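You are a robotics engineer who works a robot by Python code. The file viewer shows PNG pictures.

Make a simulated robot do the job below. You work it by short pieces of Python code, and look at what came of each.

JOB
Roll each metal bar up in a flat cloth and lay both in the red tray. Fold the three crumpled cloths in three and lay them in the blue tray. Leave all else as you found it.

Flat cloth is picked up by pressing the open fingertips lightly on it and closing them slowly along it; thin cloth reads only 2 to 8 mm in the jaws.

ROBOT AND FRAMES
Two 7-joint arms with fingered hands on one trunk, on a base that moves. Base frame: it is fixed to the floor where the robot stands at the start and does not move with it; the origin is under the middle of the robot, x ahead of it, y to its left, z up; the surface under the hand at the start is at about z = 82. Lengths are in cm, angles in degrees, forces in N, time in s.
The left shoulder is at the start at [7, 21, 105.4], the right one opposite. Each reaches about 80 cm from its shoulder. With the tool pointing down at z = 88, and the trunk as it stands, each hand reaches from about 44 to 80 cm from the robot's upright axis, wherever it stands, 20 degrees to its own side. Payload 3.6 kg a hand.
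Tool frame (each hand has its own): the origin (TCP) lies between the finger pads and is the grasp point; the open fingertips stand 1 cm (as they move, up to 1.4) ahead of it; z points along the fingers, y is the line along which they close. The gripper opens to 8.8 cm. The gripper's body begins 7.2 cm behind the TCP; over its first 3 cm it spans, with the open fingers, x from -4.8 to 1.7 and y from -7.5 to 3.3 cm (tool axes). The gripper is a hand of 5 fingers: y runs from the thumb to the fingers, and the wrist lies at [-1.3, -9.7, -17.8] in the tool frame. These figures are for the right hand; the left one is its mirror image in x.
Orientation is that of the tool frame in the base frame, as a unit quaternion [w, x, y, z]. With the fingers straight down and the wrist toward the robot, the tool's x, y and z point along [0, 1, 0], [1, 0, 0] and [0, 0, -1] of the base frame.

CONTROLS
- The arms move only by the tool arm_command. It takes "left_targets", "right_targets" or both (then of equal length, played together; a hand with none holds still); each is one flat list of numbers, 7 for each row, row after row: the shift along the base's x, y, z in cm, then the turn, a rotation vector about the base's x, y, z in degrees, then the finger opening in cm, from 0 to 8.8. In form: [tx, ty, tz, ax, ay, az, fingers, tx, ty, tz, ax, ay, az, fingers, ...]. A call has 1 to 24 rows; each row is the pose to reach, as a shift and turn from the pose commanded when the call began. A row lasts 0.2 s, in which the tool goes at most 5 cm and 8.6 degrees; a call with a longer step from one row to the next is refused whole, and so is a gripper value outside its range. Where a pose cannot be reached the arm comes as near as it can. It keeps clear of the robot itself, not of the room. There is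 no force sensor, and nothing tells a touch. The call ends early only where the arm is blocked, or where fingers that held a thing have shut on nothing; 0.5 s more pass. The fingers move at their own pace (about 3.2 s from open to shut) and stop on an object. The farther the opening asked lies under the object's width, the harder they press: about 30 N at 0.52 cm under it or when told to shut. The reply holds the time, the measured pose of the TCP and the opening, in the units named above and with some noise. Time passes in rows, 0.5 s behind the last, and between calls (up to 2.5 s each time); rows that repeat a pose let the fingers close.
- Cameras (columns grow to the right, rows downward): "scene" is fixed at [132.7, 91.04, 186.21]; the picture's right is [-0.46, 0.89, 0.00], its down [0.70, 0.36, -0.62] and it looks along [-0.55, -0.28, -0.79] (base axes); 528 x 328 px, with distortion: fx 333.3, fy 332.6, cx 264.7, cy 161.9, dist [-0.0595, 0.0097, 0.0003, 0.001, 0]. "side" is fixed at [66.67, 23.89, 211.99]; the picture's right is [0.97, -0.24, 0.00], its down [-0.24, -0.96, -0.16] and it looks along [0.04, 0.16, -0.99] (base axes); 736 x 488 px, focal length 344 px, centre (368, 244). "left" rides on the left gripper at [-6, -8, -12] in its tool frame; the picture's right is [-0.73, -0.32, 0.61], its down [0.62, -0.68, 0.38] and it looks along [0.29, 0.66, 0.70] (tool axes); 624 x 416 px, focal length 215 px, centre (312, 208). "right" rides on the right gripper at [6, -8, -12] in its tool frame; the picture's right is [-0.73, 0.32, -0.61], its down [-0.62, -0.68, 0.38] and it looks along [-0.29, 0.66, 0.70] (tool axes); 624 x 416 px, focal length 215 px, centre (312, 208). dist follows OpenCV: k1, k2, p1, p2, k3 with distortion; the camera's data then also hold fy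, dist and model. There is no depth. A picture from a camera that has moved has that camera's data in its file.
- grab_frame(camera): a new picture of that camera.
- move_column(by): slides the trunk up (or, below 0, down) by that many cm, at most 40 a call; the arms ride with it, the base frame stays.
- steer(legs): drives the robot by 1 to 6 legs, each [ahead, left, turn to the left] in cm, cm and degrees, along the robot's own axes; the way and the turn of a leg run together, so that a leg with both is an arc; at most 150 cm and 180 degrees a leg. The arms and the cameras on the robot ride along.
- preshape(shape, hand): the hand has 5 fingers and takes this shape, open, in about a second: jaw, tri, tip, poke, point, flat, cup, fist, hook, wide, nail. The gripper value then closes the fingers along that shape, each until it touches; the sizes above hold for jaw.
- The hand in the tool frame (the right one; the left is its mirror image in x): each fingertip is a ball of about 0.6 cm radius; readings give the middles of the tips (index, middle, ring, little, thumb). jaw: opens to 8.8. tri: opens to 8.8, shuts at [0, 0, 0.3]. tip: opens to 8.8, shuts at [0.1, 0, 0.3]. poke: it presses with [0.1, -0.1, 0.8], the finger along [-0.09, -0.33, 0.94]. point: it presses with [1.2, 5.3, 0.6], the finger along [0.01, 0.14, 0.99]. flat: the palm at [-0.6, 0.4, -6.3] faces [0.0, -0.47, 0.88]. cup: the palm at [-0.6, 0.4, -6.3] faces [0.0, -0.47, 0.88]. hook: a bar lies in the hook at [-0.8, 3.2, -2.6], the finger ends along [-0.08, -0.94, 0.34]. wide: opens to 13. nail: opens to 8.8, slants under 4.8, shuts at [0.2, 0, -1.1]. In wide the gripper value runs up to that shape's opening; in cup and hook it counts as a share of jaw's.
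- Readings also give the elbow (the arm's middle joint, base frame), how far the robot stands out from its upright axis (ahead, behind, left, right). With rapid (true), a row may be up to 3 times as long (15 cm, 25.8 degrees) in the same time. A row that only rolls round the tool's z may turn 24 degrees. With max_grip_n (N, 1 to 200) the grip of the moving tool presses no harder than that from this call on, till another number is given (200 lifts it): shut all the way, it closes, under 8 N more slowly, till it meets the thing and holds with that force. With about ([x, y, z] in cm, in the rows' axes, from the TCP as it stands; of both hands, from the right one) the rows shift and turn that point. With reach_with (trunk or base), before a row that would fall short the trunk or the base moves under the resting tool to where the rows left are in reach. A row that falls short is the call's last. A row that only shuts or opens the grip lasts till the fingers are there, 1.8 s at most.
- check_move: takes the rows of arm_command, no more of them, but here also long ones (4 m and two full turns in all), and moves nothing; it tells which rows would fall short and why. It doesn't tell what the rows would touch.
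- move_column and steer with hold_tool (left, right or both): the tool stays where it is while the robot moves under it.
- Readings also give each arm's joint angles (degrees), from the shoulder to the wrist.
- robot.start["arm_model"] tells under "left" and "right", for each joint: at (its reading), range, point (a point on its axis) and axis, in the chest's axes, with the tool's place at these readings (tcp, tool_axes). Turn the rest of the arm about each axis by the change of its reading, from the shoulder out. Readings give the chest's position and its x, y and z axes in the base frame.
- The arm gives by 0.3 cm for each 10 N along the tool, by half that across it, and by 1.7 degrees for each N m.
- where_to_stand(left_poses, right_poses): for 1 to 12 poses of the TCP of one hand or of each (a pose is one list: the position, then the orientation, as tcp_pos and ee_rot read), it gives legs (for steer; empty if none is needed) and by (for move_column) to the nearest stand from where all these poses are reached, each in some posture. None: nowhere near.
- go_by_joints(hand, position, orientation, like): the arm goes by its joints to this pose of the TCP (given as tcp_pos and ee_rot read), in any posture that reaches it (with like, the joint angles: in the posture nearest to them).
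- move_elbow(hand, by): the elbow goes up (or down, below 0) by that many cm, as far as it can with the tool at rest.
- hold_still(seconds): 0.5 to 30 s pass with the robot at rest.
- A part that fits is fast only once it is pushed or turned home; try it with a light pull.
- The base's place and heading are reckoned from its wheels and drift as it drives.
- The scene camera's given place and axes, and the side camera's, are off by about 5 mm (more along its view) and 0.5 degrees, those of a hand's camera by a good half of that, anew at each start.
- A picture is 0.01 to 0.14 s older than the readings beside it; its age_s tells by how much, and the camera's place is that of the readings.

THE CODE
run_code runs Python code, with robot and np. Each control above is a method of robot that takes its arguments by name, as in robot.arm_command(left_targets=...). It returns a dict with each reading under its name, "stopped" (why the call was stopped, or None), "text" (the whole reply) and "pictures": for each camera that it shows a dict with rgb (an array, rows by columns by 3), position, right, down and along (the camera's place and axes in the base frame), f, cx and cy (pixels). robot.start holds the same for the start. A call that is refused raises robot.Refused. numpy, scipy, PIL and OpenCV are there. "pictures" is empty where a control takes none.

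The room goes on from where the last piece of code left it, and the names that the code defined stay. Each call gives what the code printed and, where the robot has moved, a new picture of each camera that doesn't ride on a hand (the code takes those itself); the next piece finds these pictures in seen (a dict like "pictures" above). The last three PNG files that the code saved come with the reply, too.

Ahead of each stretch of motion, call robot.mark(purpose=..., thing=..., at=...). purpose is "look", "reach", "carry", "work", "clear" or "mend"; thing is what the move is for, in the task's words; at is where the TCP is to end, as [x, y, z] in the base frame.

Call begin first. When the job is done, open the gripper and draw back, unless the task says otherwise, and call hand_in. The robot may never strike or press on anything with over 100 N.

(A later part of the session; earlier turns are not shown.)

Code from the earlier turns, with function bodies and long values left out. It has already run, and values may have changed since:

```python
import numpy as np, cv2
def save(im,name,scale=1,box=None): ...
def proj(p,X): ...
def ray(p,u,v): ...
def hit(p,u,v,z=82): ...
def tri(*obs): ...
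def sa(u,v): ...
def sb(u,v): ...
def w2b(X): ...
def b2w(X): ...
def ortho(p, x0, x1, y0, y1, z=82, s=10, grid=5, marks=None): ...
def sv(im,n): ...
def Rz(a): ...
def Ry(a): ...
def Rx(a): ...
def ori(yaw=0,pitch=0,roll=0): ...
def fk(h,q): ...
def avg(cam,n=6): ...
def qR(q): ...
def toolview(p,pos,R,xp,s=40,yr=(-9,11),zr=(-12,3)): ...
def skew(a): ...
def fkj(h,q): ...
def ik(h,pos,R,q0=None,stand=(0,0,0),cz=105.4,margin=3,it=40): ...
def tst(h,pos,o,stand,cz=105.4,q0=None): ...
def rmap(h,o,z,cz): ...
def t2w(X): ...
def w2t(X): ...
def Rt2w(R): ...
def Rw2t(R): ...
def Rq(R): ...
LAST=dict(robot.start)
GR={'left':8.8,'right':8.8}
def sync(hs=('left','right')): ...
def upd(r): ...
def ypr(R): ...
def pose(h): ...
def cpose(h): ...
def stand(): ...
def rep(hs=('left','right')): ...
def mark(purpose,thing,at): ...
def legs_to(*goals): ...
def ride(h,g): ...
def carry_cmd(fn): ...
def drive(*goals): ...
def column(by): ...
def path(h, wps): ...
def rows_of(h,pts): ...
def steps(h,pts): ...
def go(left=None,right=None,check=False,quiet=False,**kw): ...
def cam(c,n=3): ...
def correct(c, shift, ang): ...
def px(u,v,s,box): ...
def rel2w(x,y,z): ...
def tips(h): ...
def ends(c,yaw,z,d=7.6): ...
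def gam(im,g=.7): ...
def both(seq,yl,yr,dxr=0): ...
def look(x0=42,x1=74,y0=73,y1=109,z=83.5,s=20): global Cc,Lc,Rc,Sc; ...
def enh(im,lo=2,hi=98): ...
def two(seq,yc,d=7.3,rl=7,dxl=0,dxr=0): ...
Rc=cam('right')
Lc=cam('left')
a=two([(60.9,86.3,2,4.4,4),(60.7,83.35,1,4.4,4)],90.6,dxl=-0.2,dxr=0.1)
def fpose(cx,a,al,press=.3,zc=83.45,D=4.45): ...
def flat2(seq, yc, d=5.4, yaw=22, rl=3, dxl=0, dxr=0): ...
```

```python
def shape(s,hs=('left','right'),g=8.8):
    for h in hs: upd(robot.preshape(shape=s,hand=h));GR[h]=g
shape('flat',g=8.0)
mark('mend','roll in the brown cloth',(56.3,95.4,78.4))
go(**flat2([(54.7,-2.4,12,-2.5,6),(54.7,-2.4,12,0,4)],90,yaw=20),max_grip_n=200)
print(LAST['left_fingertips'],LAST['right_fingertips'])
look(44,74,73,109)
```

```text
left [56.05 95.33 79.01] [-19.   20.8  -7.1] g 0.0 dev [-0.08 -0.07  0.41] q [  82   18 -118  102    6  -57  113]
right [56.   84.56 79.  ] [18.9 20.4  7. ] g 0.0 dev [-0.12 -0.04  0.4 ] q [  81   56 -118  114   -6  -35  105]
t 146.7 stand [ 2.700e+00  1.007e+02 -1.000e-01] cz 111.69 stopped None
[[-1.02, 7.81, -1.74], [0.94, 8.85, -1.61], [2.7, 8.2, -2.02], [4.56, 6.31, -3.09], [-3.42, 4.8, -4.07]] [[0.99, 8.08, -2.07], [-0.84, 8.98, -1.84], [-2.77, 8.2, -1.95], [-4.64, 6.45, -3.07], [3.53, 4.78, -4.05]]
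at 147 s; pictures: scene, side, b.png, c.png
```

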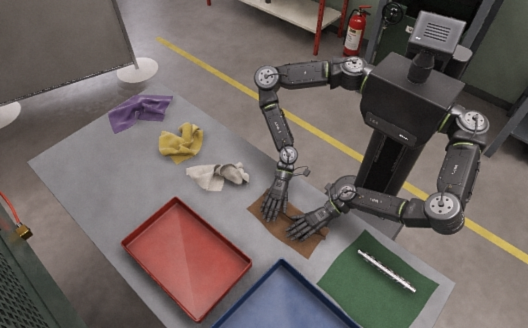

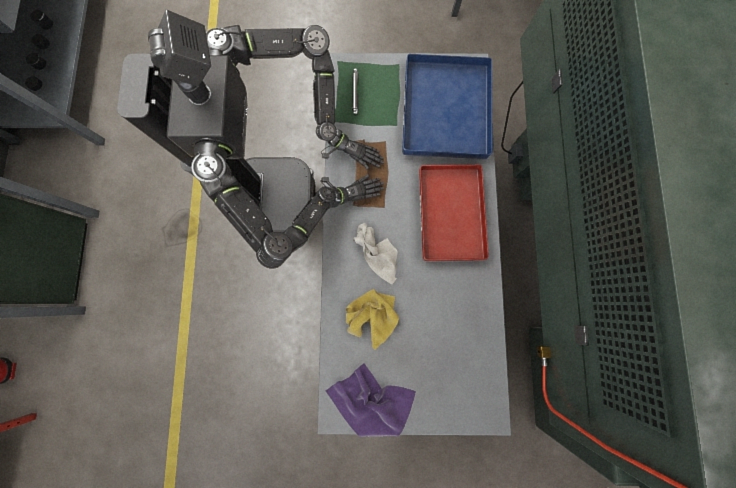

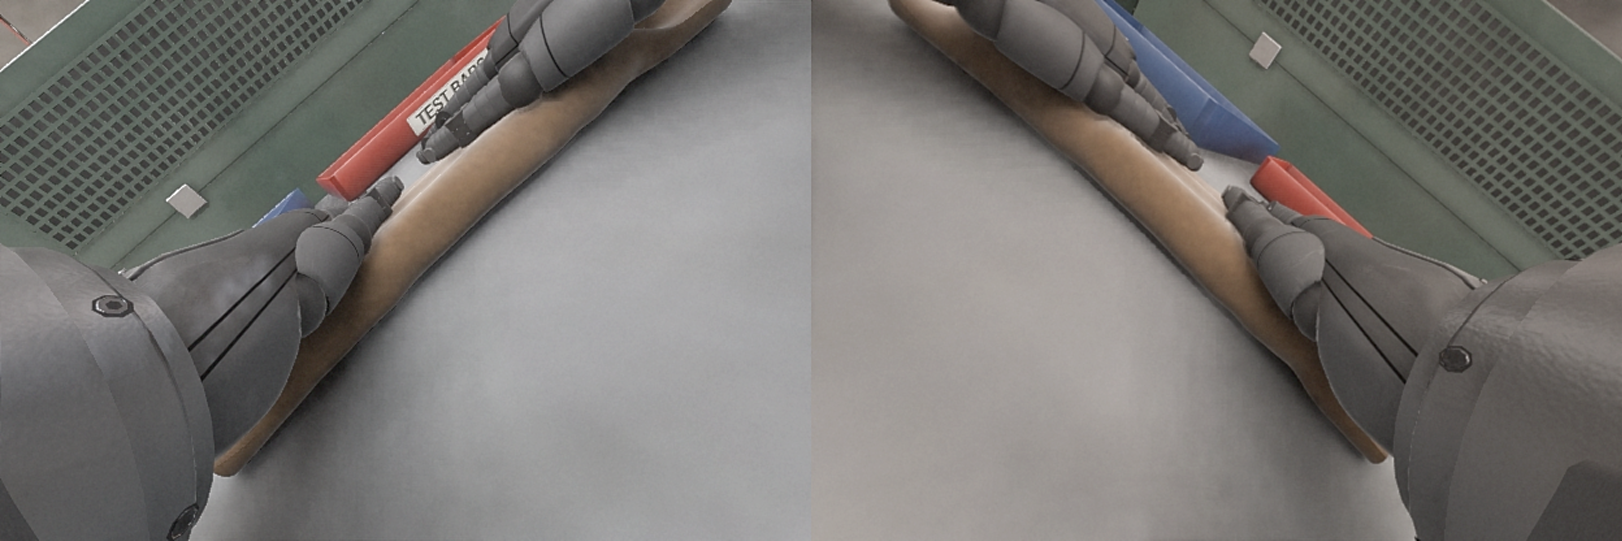

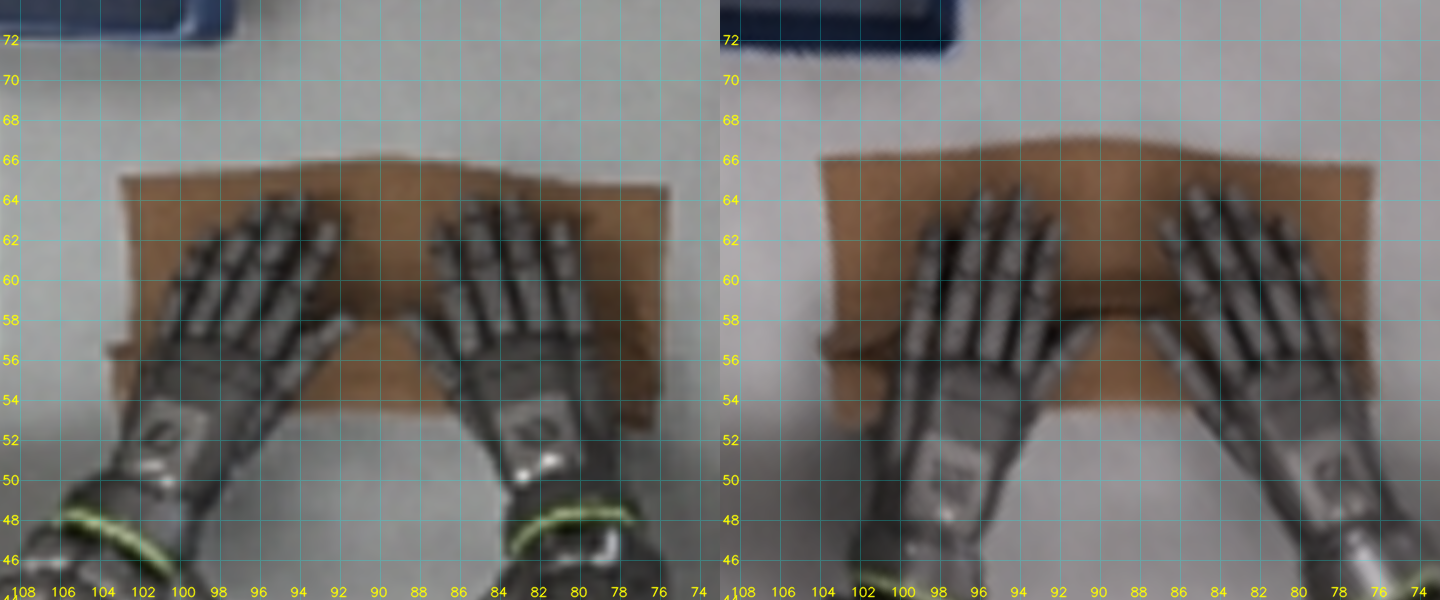

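```python
mark('mend','roll in the brown cloth',(41.6,95.4,79.8))
go(**flat2([(52.7,-0.4,12,0.05,5),(50.9,1.4,12,.4,4),(47.6,4.7,12,.35,8)],90,yaw=20))
print(LAST['left_fingertips'],LAST['right_fingertips'])
look(40,70,73,109)
```

```text
left [42.09 95.34 79.81] [-19.4  21.   -7. ] g 0.0 dev [ 0.09 -0.06  0.08] q [ 102   -6 -143  127   11  -81  152]
right [41.97 84.54 79.91] [18.8 20.7  6.8] g 0.0 dev [-0.03 -0.06  0.18] q [  74   70 -123  140  -21  -52  104]
t 151.1 stand [ 2.700e+00  1.007e+02 -1.000e-01] cz 111.61 stopped None
[[-1.2, 8.23, -2.1], [0.94, 8.85, -1.61], [2.7, 8.2, -2.02], [4.62, 6.32, -2.92], [-3.46, 4.66, -3.9]] [[0.99, 8.08, -2.07], [-0.89, 8.91, -1.71], [-2.81, 8.3, -2.09], [-4.69, 6.39, -3.15], [3.45, 4.65, -4.01]]
at 153 s; pictures: scene, side, b.png, c.png
```

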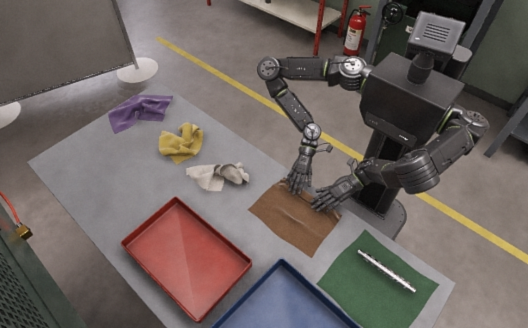

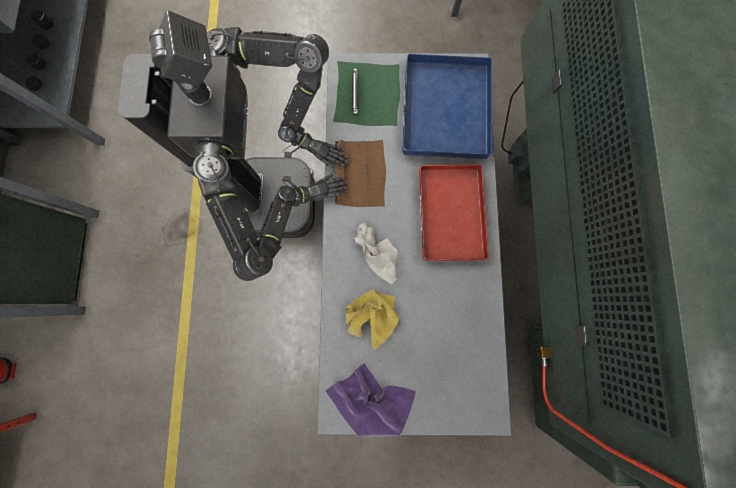

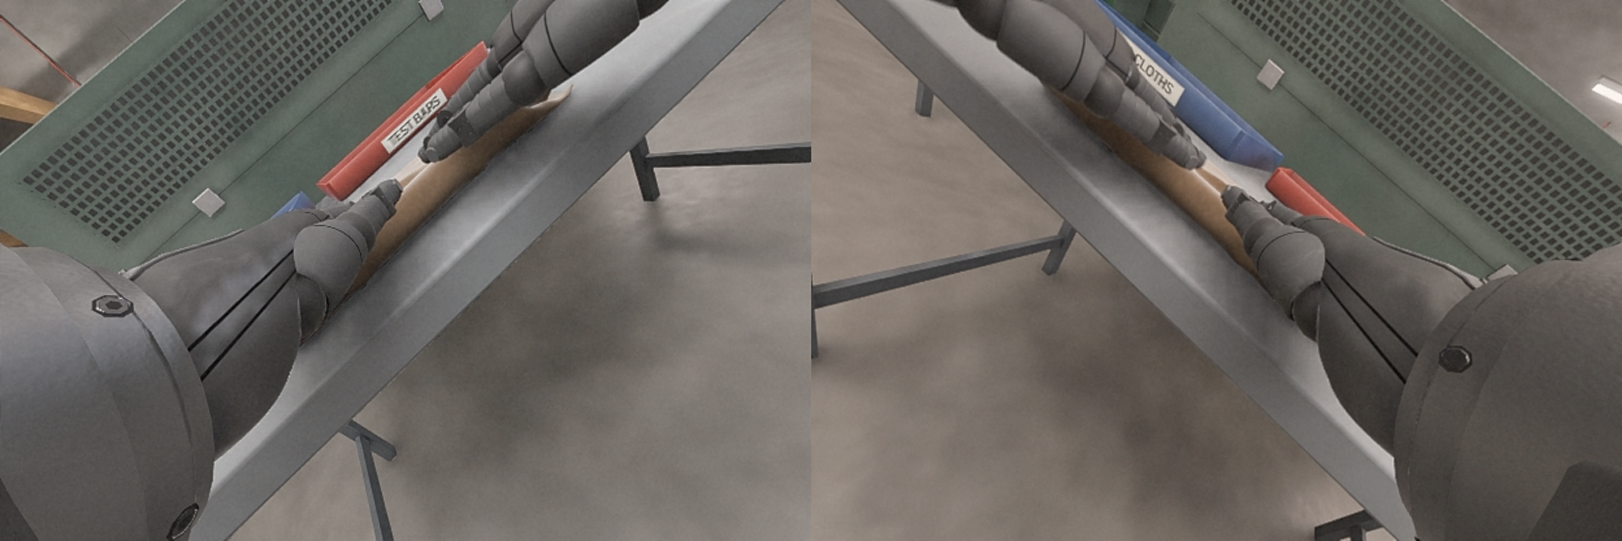

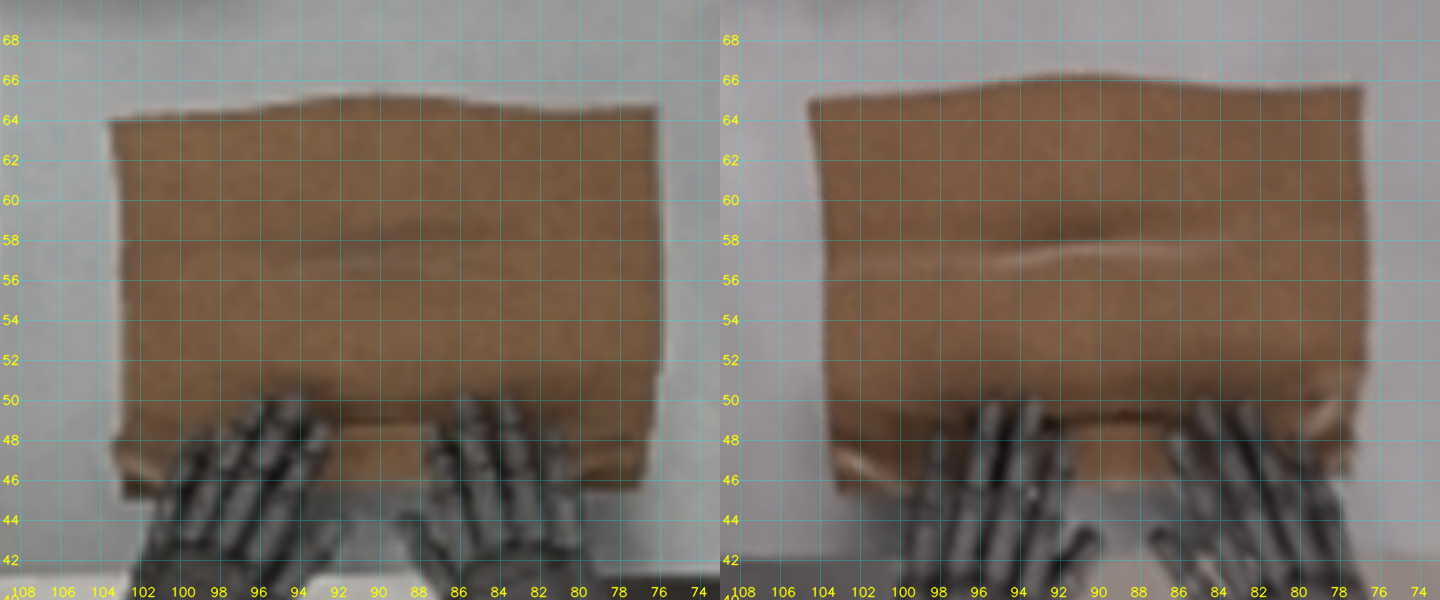

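```python
mark('work','roll in the brown cloth',(48,95.4,79))
go(**flat2([(46.9,4.0,12,.4,2),(50.0,0.9,12,.35,12)],90,yaw=20))
print(LAST['left_fingertips'],LAST['right_fingertips'])
look(40,70,73,109)
```

```text
left [48.16 95.41 79.16] [-19.3  21.   -7.2] g 0.0 dev [0.04 0.01 0.22] q [  90   11 -131  117    5  -71  130]
right [47.98 84.57 79.18] [19.  20.8  7.1] g 8.06 dev [-0.14 -0.03  0.24] q [  77   64 -120  129  -14  -45  106]
t 156.1 stand [ 2.700e+00  1.007e+02 -1.000e-01] cz 111.74 stopped None
[[-0.98, 8.07, -1.98], [0.94, 8.85, -1.61], [2.7, 8.2, -2.02], [4.6, 6.29, -3.15], [-3.37, 4.76, -3.99]] [[1.02, 8.0, -2.11], [-0.89, 8.91, -1.71], [-2.72, 8.32, -1.94], [-4.62, 6.19, -2.9], [3.41, 4.77, -4.02]]
at 158 s; pictures: scene, side, b.png, c.png
```

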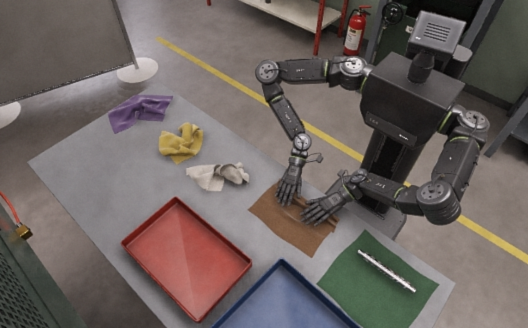

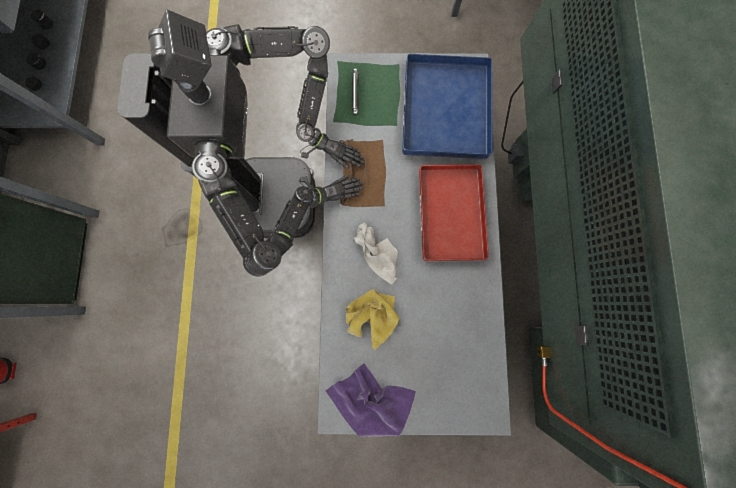

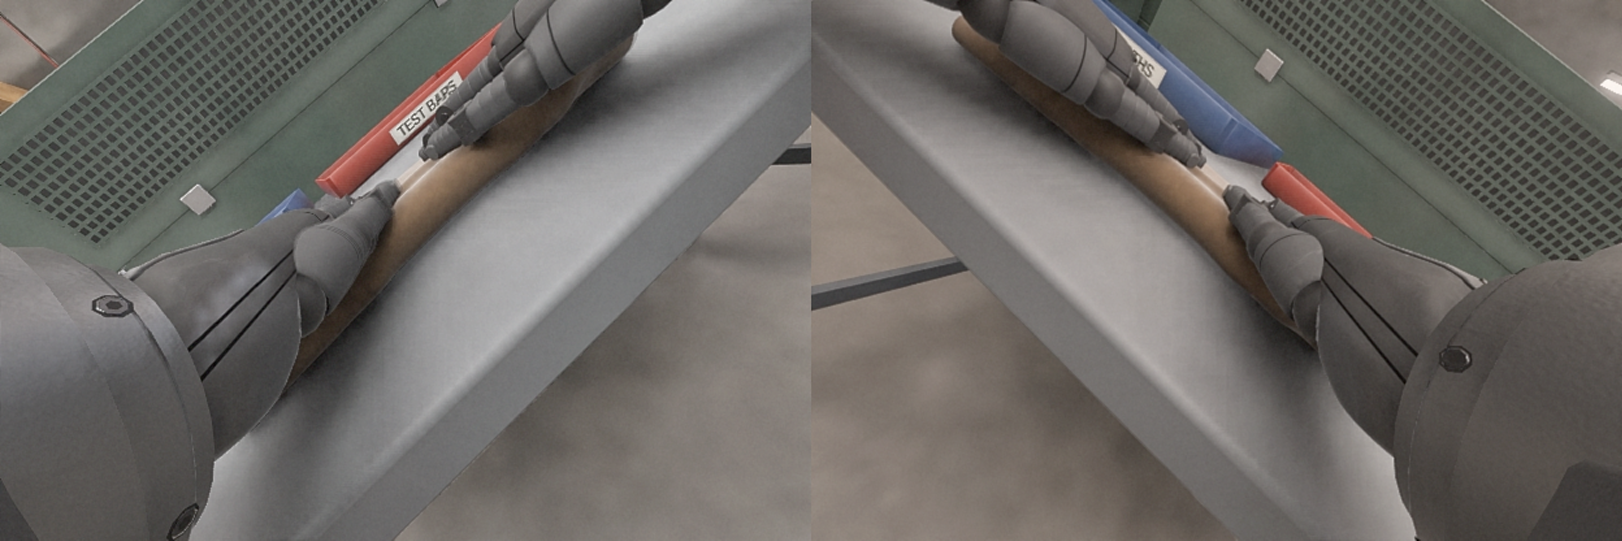

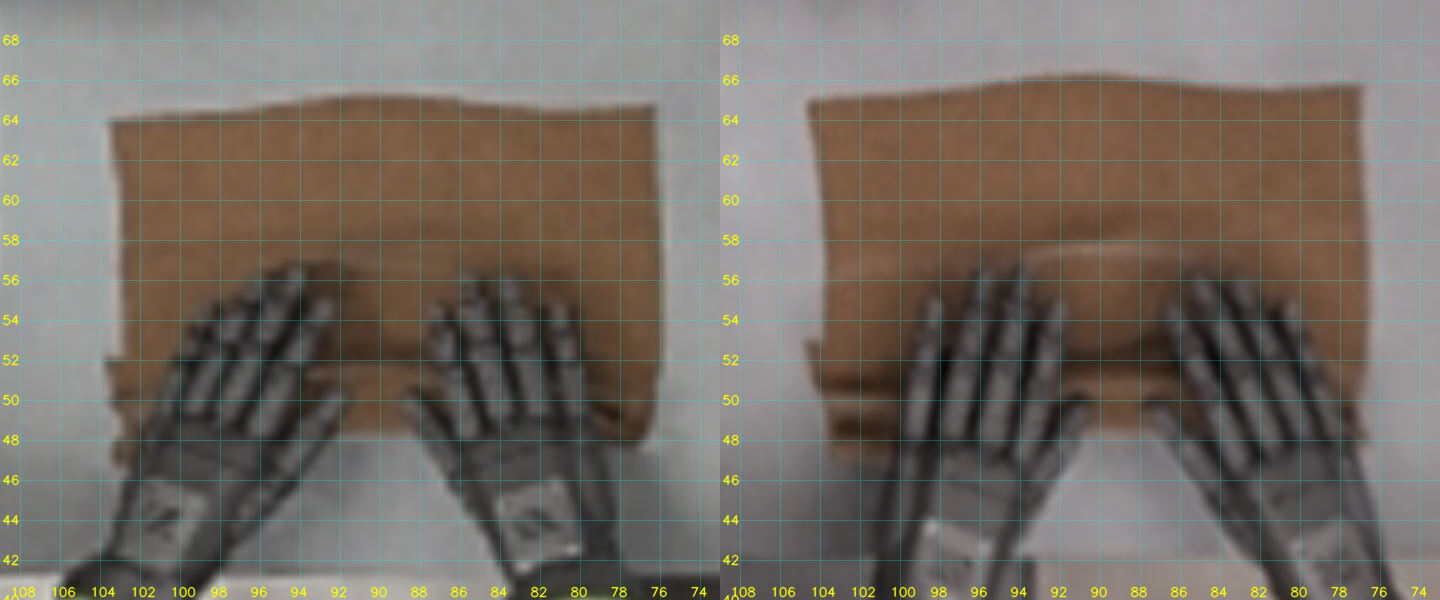

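```python
mark('work','roll in the brown cloth',(55,95.4,78.8))
go(**flat2([(51.3,-0.4,12,0.05,5),(53.3,-2.4,12,-.25,7)],90,yaw=20))
print(LAST['left_fingertips'],LAST['right_fingertips'])
look(40,70,73,109)
```

```text
left [54.82 95.41 79.02] [-19.3  20.6  -7.1] g 0.0 dev [0.05 0.01 0.18] q [  87   15 -124  105    7  -59  120]
right [54.7  84.52 79.12] [18.8 20.4  7.1] g 8.06 dev [-0.07 -0.08  0.28] q [  81   58 -119  117   -7  -37  105]
t 161.4 stand [ 2.700e+00  1.007e+02 -1.000e-01] cz 111.57 stopped None
[[-0.98, 8.07, -1.98], [0.94, 8.85, -1.61], [2.7, 8.2, -2.02], [4.59, 6.31, -2.94], [-3.38, 4.73, -3.98]] [[1.02, 8.0, -2.11], [-0.89, 8.91, -1.71], [-2.69, 8.42, -2.19], [-4.6, 6.34, -3.05], [2.9, 4.87, -4.0]]
at 163 s; pictures: scene, side, b.png, c.png
```

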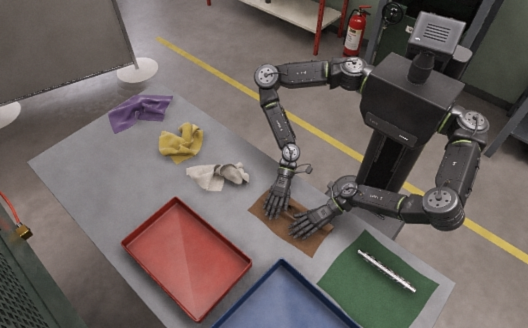

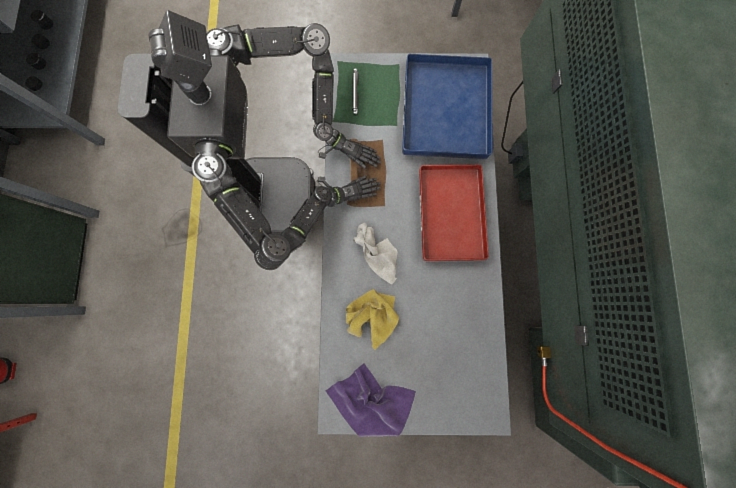

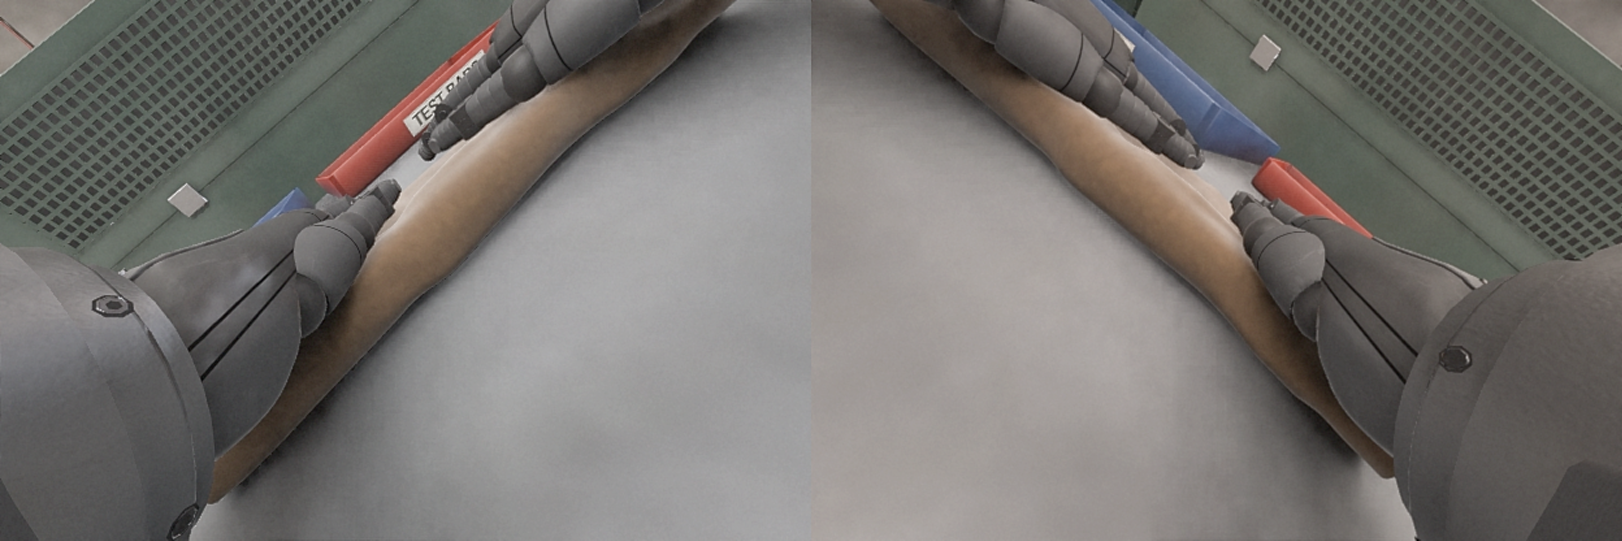

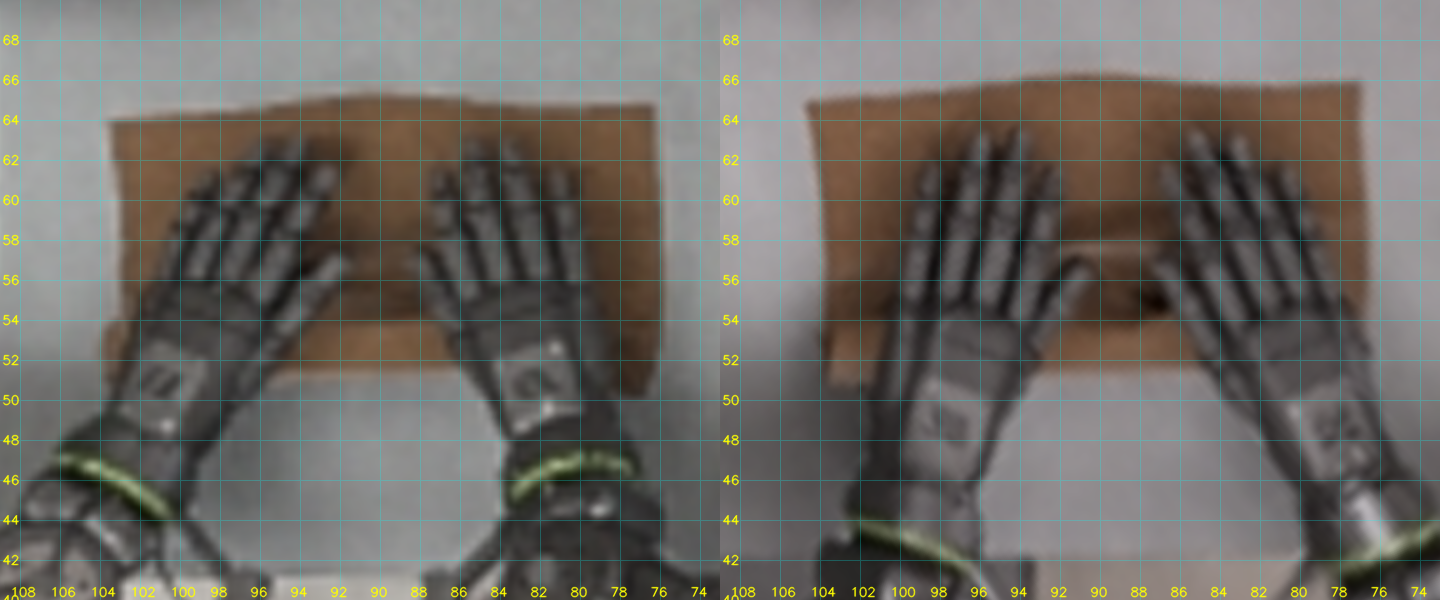

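```python
def stroke(c,dz=0,a0=4.7,a1=-2.4,zc=83.45,D=4.45,back=True):
    pr=lambda a: float(np.interp(a,[-2.4,-0.4,1.0,4.7],[-.25,.05,.35,.4]))-dz
    S=[(c,-2.2,12,-1.5-dz,2),(c,a0,12,-0.9-dz,4)] if back else []
    S+=[(c,a0,12,pr(a0),2)]
    for a,n in((1.0,7),(-0.4,3),(a1,5)):
        if a>=a1: S.append((c+a0-a,a,12,pr(a),n))
    return [s+(zc,D) for s in S]
mark('work','roll in the brown cloth',(61.5,95.4,78.9))
go(**flat2(stroke(52.9,dz=0.1),90,yaw=20))
look(44,74,73,109)
```

```text
left [61.52 95.43 79.03] [-19.3  20.6  -7.1] g 0.0 dev [0.02 0.03 0.09] q [  88   13 -124   91   10  -46  118]
right [61.41 84.62 79.05] [18.9 20.5  7. ] g 8.06 dev [-0.09  0.02  0.11] q [  84   50 -119  102   -2  -29  106]
t 167.9 stand [ 2.700e+00  1.007e+02 -1.000e-01] cz 111.62 stopped None
at 168 s; pictures: scene, side, b.png, c.png
```

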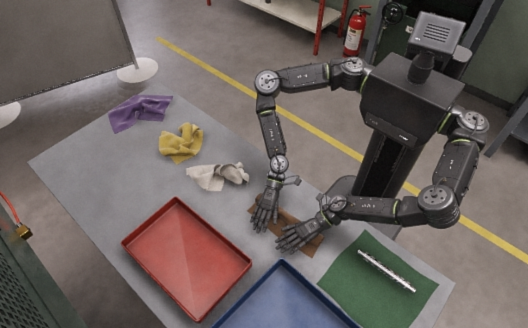

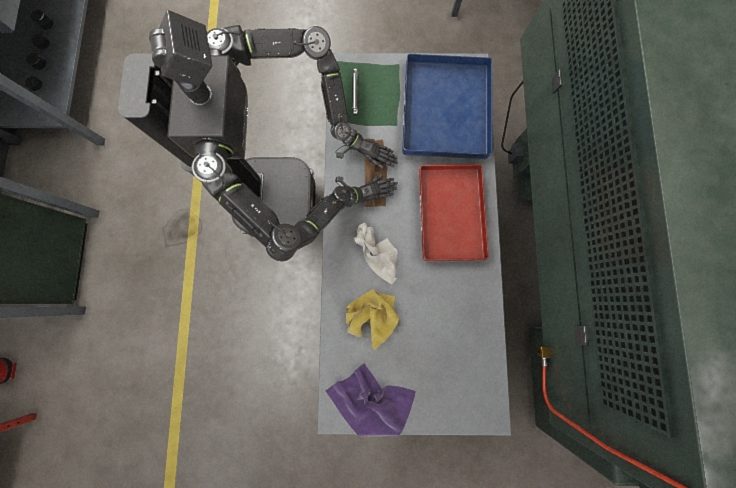

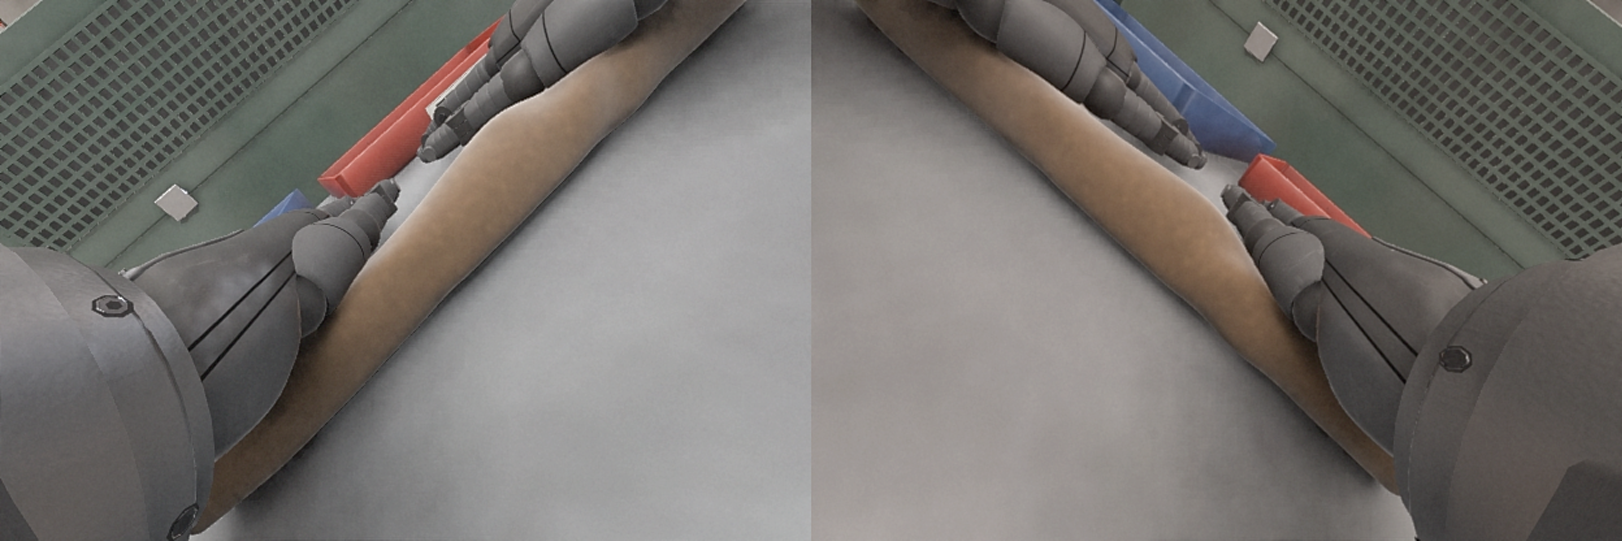

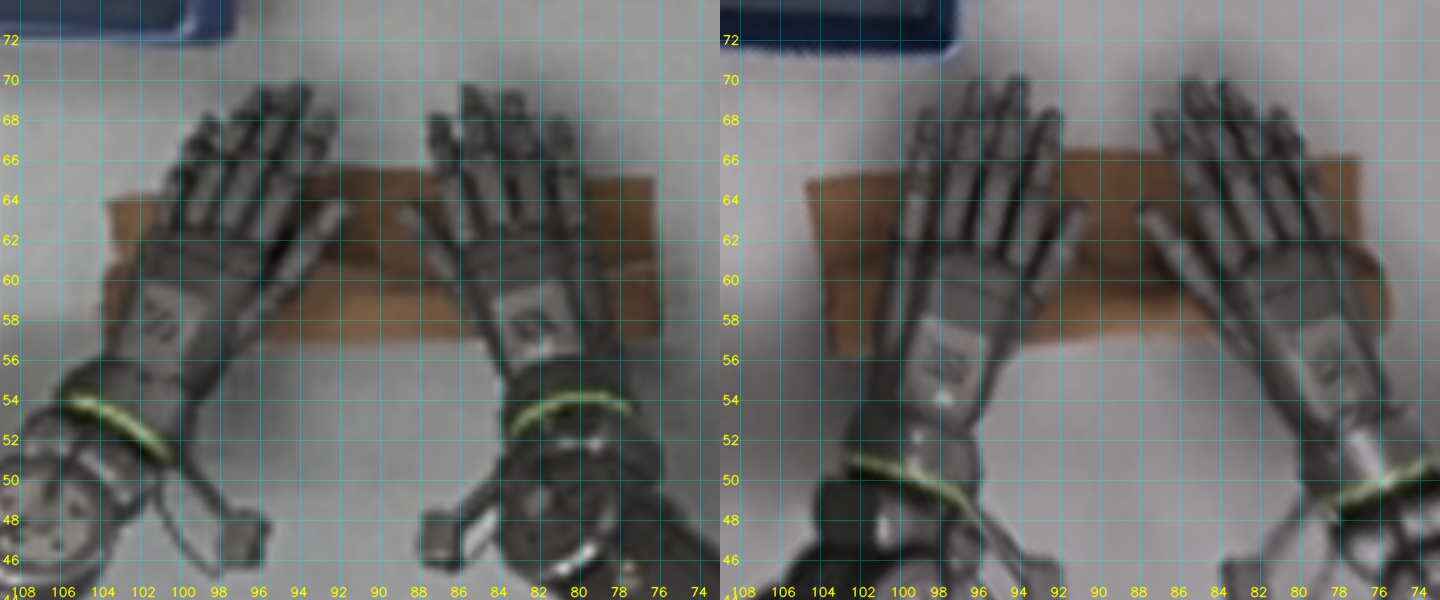

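```python
mark('work','roll in the brown cloth',(67,93,78.9))
go(**flat2(stroke(58.8,dz=0.0,a0=4.7,a1=-2.4),88.1,d=4.9,yaw=20))
look(48,80,73,109)
```

```text
left [67.33 93.01 79.09] [-19.3  20.6  -7.1] g 0.0 dev [-0.05  0.01  0.25] q [  82    7 -116   72   17  -36  104]
right [67.32 83.16 79.12] [18.8 20.5  7.1] g 8.06 dev [-0.05 -0.04  0.28] q [  86   43 -120   87    2  -18  107]
t 173.1 stand [ 2.700e+00  1.007e+02 -1.000e-01] cz 111.47 stopped None
at 173 s; pictures: scene, side, b.png, c.png
```

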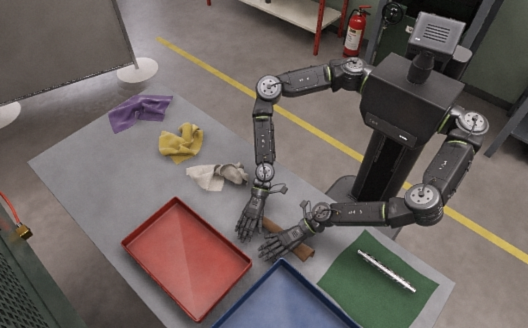

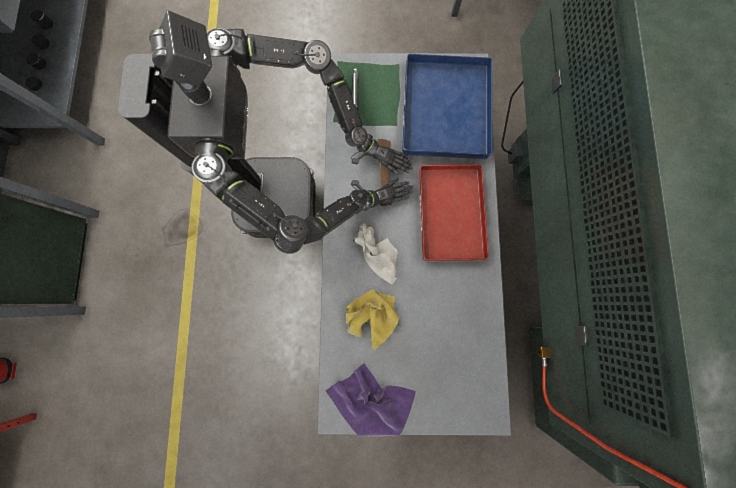

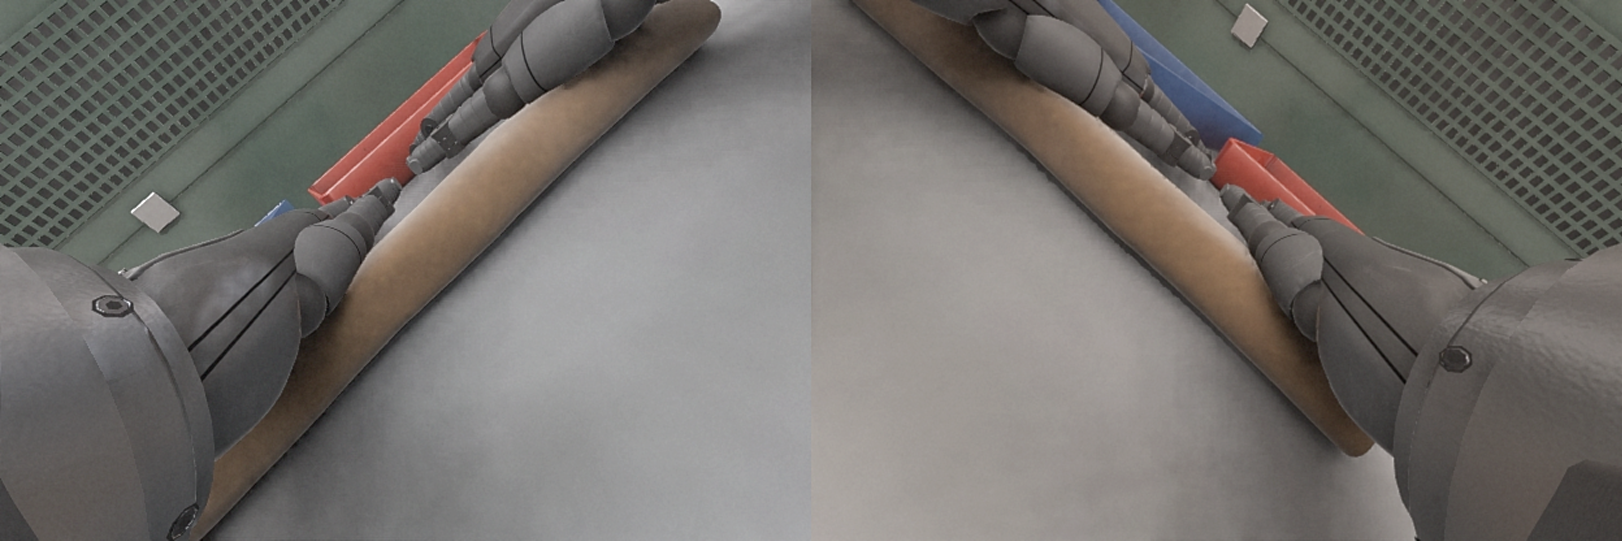

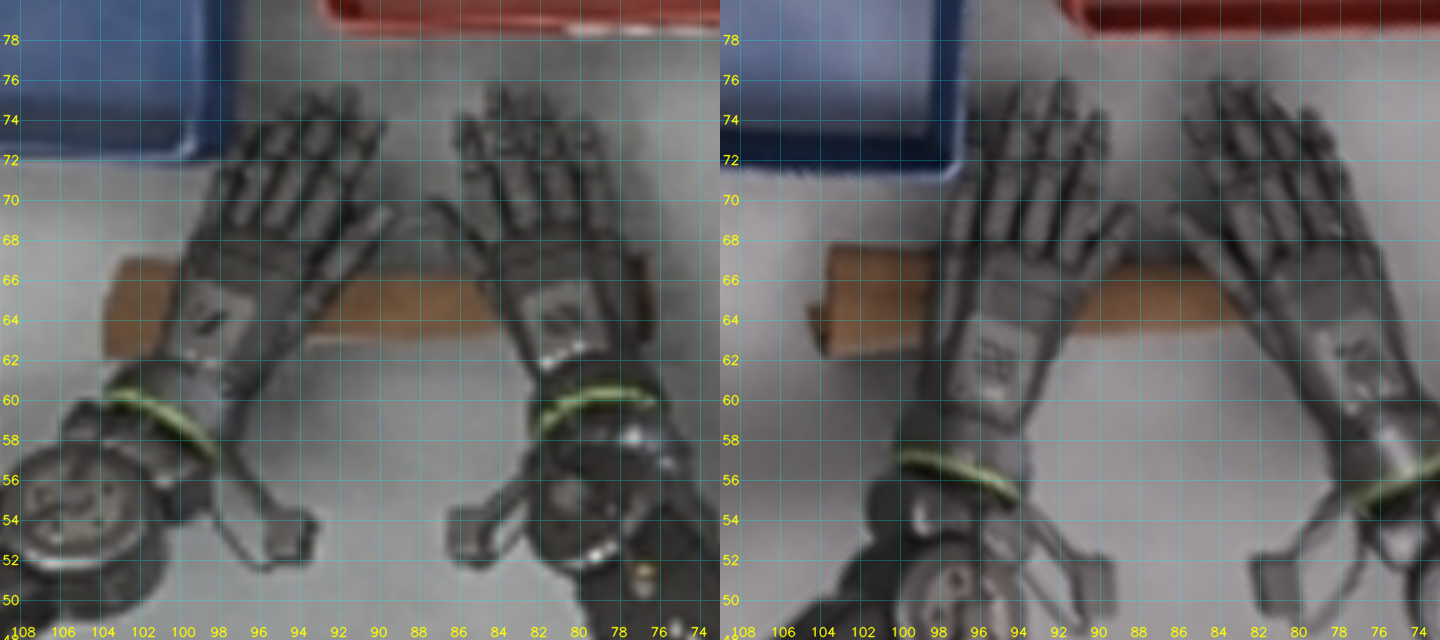

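```python
mark('clear','roll in the brown cloth',(50.7,112.5,91))
go(left=[((66.5,93.3,82),None,None,2),((60,101,88.5),(-8,10,-3),None,4),((50.7,112.5,91),(0,2,0),None,5)],
   right=[((66.5,83,82),None,None,2),((60,85,88.5),(8,10,3),None,4),((50.7,89.8,91),(0,2,0),None,5)],quiet=True)
shape('jaw')
look(48,80,73,109)
mark('reach','near edge of the green cloth',(47,136.3,91))
drive((-1,124.5,0))
Lc=cam('left');Rc=cam('right');Cc=cam('scene');Sc=cam('side')
sv(np.vstack([np.hstack([ortho(c,40,76,106,144,z=82.2,s=15,grid=2) for c in p]) for p in((Lc,Rc),(Sc,Cc))]),'a.png')
```

```text
[[-3.7, 23.8, 0.1]]
left [ 46.64 137.04  91.01] [ 0.1  2.  -0.1] g 8.23 dev [ 0.05  0.07 -0.  ] q [ 113   41 -122  129   51  -67   99]
right [ 46.62 114.25  91.07] [ 0.3  2.3 -0.2] g 8.67 dev [-0.06 -0.02  0.04] q [ 114   39 -122  129   51  -68  102]
t 179.9 stand [ -0.9 124.6   0.2] cz 111.56 stopped None
at 180 s; pictures: scene, side, b.png, c.png, a.png
```

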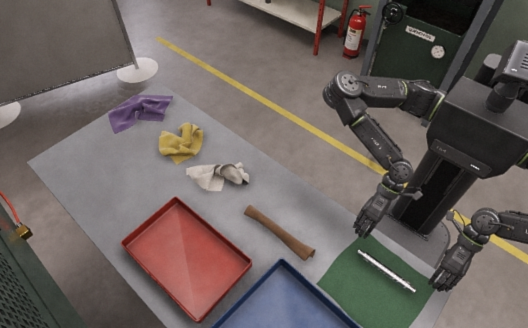

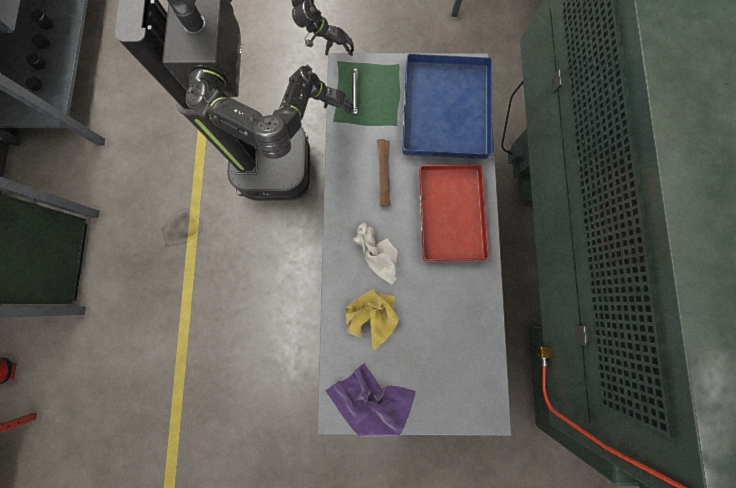

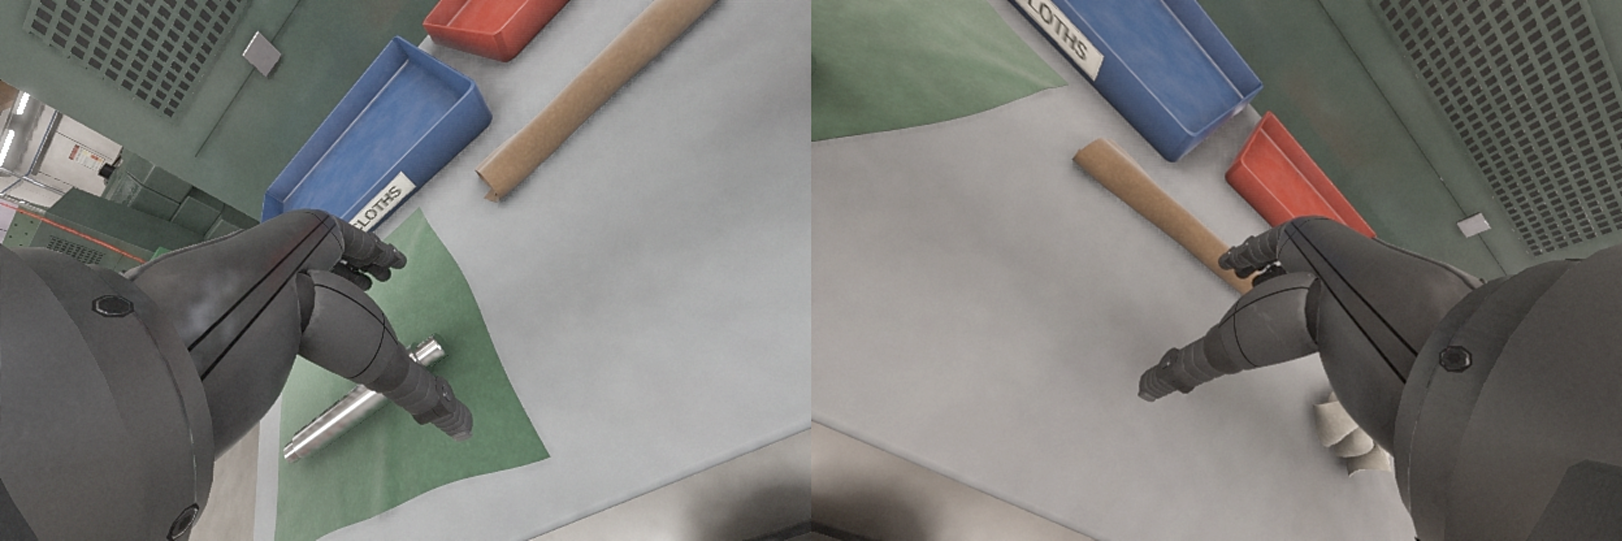

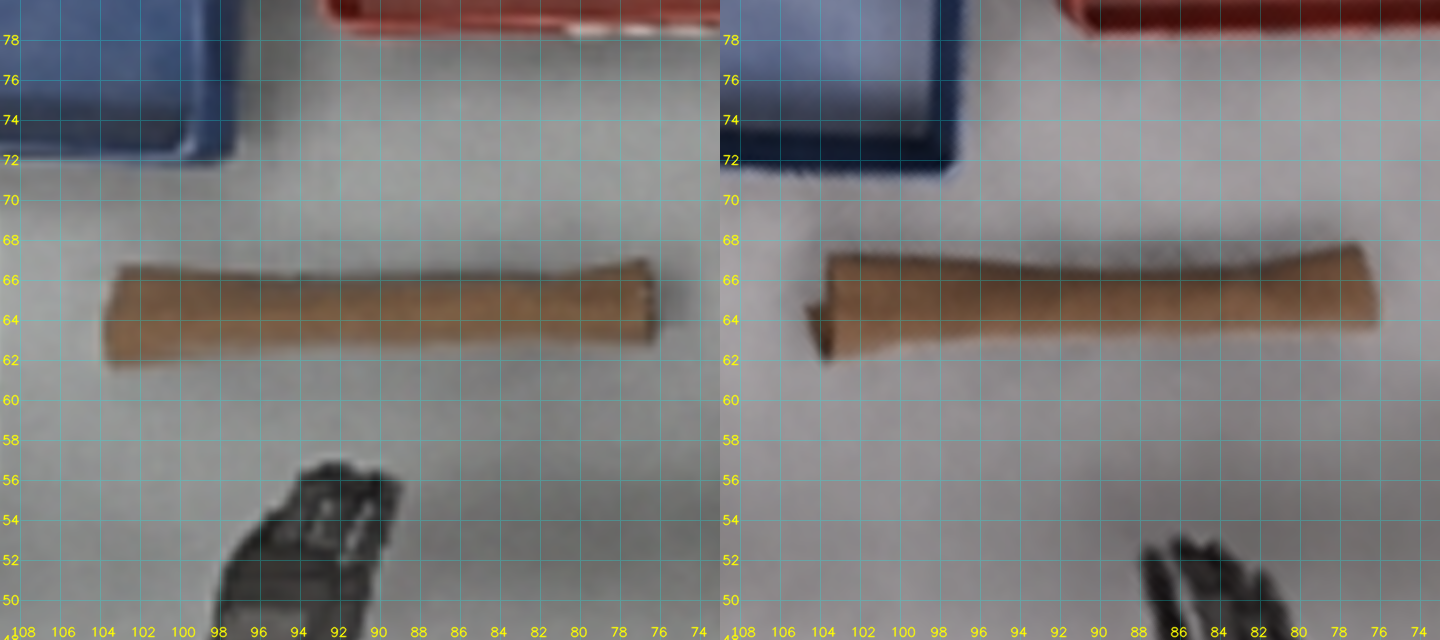

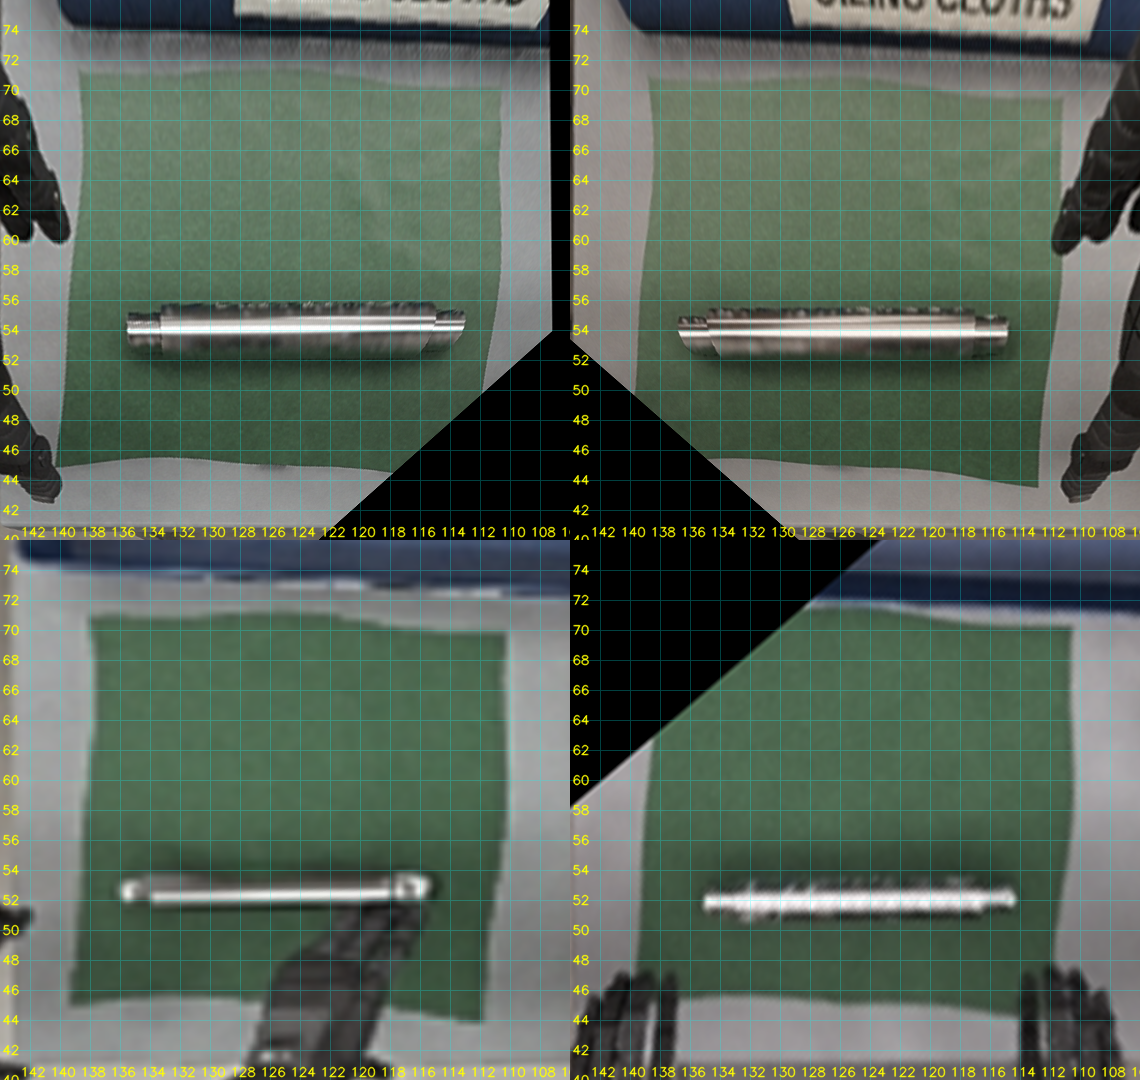

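```python
correct((55,125),(0.1,-0.6),0)
mark('reach','near edge of the green cloth',(47.6,136.3,82.9))
go(left=[((47.5,136.3,86),(0,2,0),3.6,7),((47.6,136.3,83.6),None,2.2,5),((47.6,136.3,82.88),None,2.2,3)],
   right=[((46.4,113.6,86),(0,2,0),3.6,7),((46.4,113.6,83.6),None,2.2,5),((46.4,113.6,82.88),None,2.2,3)])
print(tips('left').round(2),tips('right').round(2))
Lc=cam('left');Rc=cam('right');mk=list(tips('left'))+list(tips('right'))
sv(np.hstack([ortho(c,40,58,108,143,z=82.2,s=22,grid=2,marks=mk) for c in(Lc,Rc)]),'a.png')
```

```text
left [ 47.67 136.26  83.09] [ 0.1  2.  -0. ] g 2.22 dev [ 0.07 -0.04  0.21] q [ 102   38 -126  123   38  -64  105]
right [ 46.29 113.49  83.06] [ 0.3  2.2 -0.1] g 2.12 dev [-0.11 -0.11  0.18] q [ 102   36 -126  126   37  -67  109]
t 183.5 stand [ -0.8 124.    0.2] cz 111.47 stopped None
[[ 49.43 135.79  82.85]
 [ 49.36 137.2   82.86]
 [ 49.43 138.54  83.17]
 [ 49.48 139.79  84.13]
 [ 45.98 136.26  82.86]] [[ 48.01 113.97  82.8 ]
 [ 48.01 112.53  82.7 ]
 [ 48.09 111.2   83.08]
 [ 48.21 109.93  84.13]
 [ 44.74 113.46  82.8 ]]
at 184 s; pictures: scene, side, a.png
```

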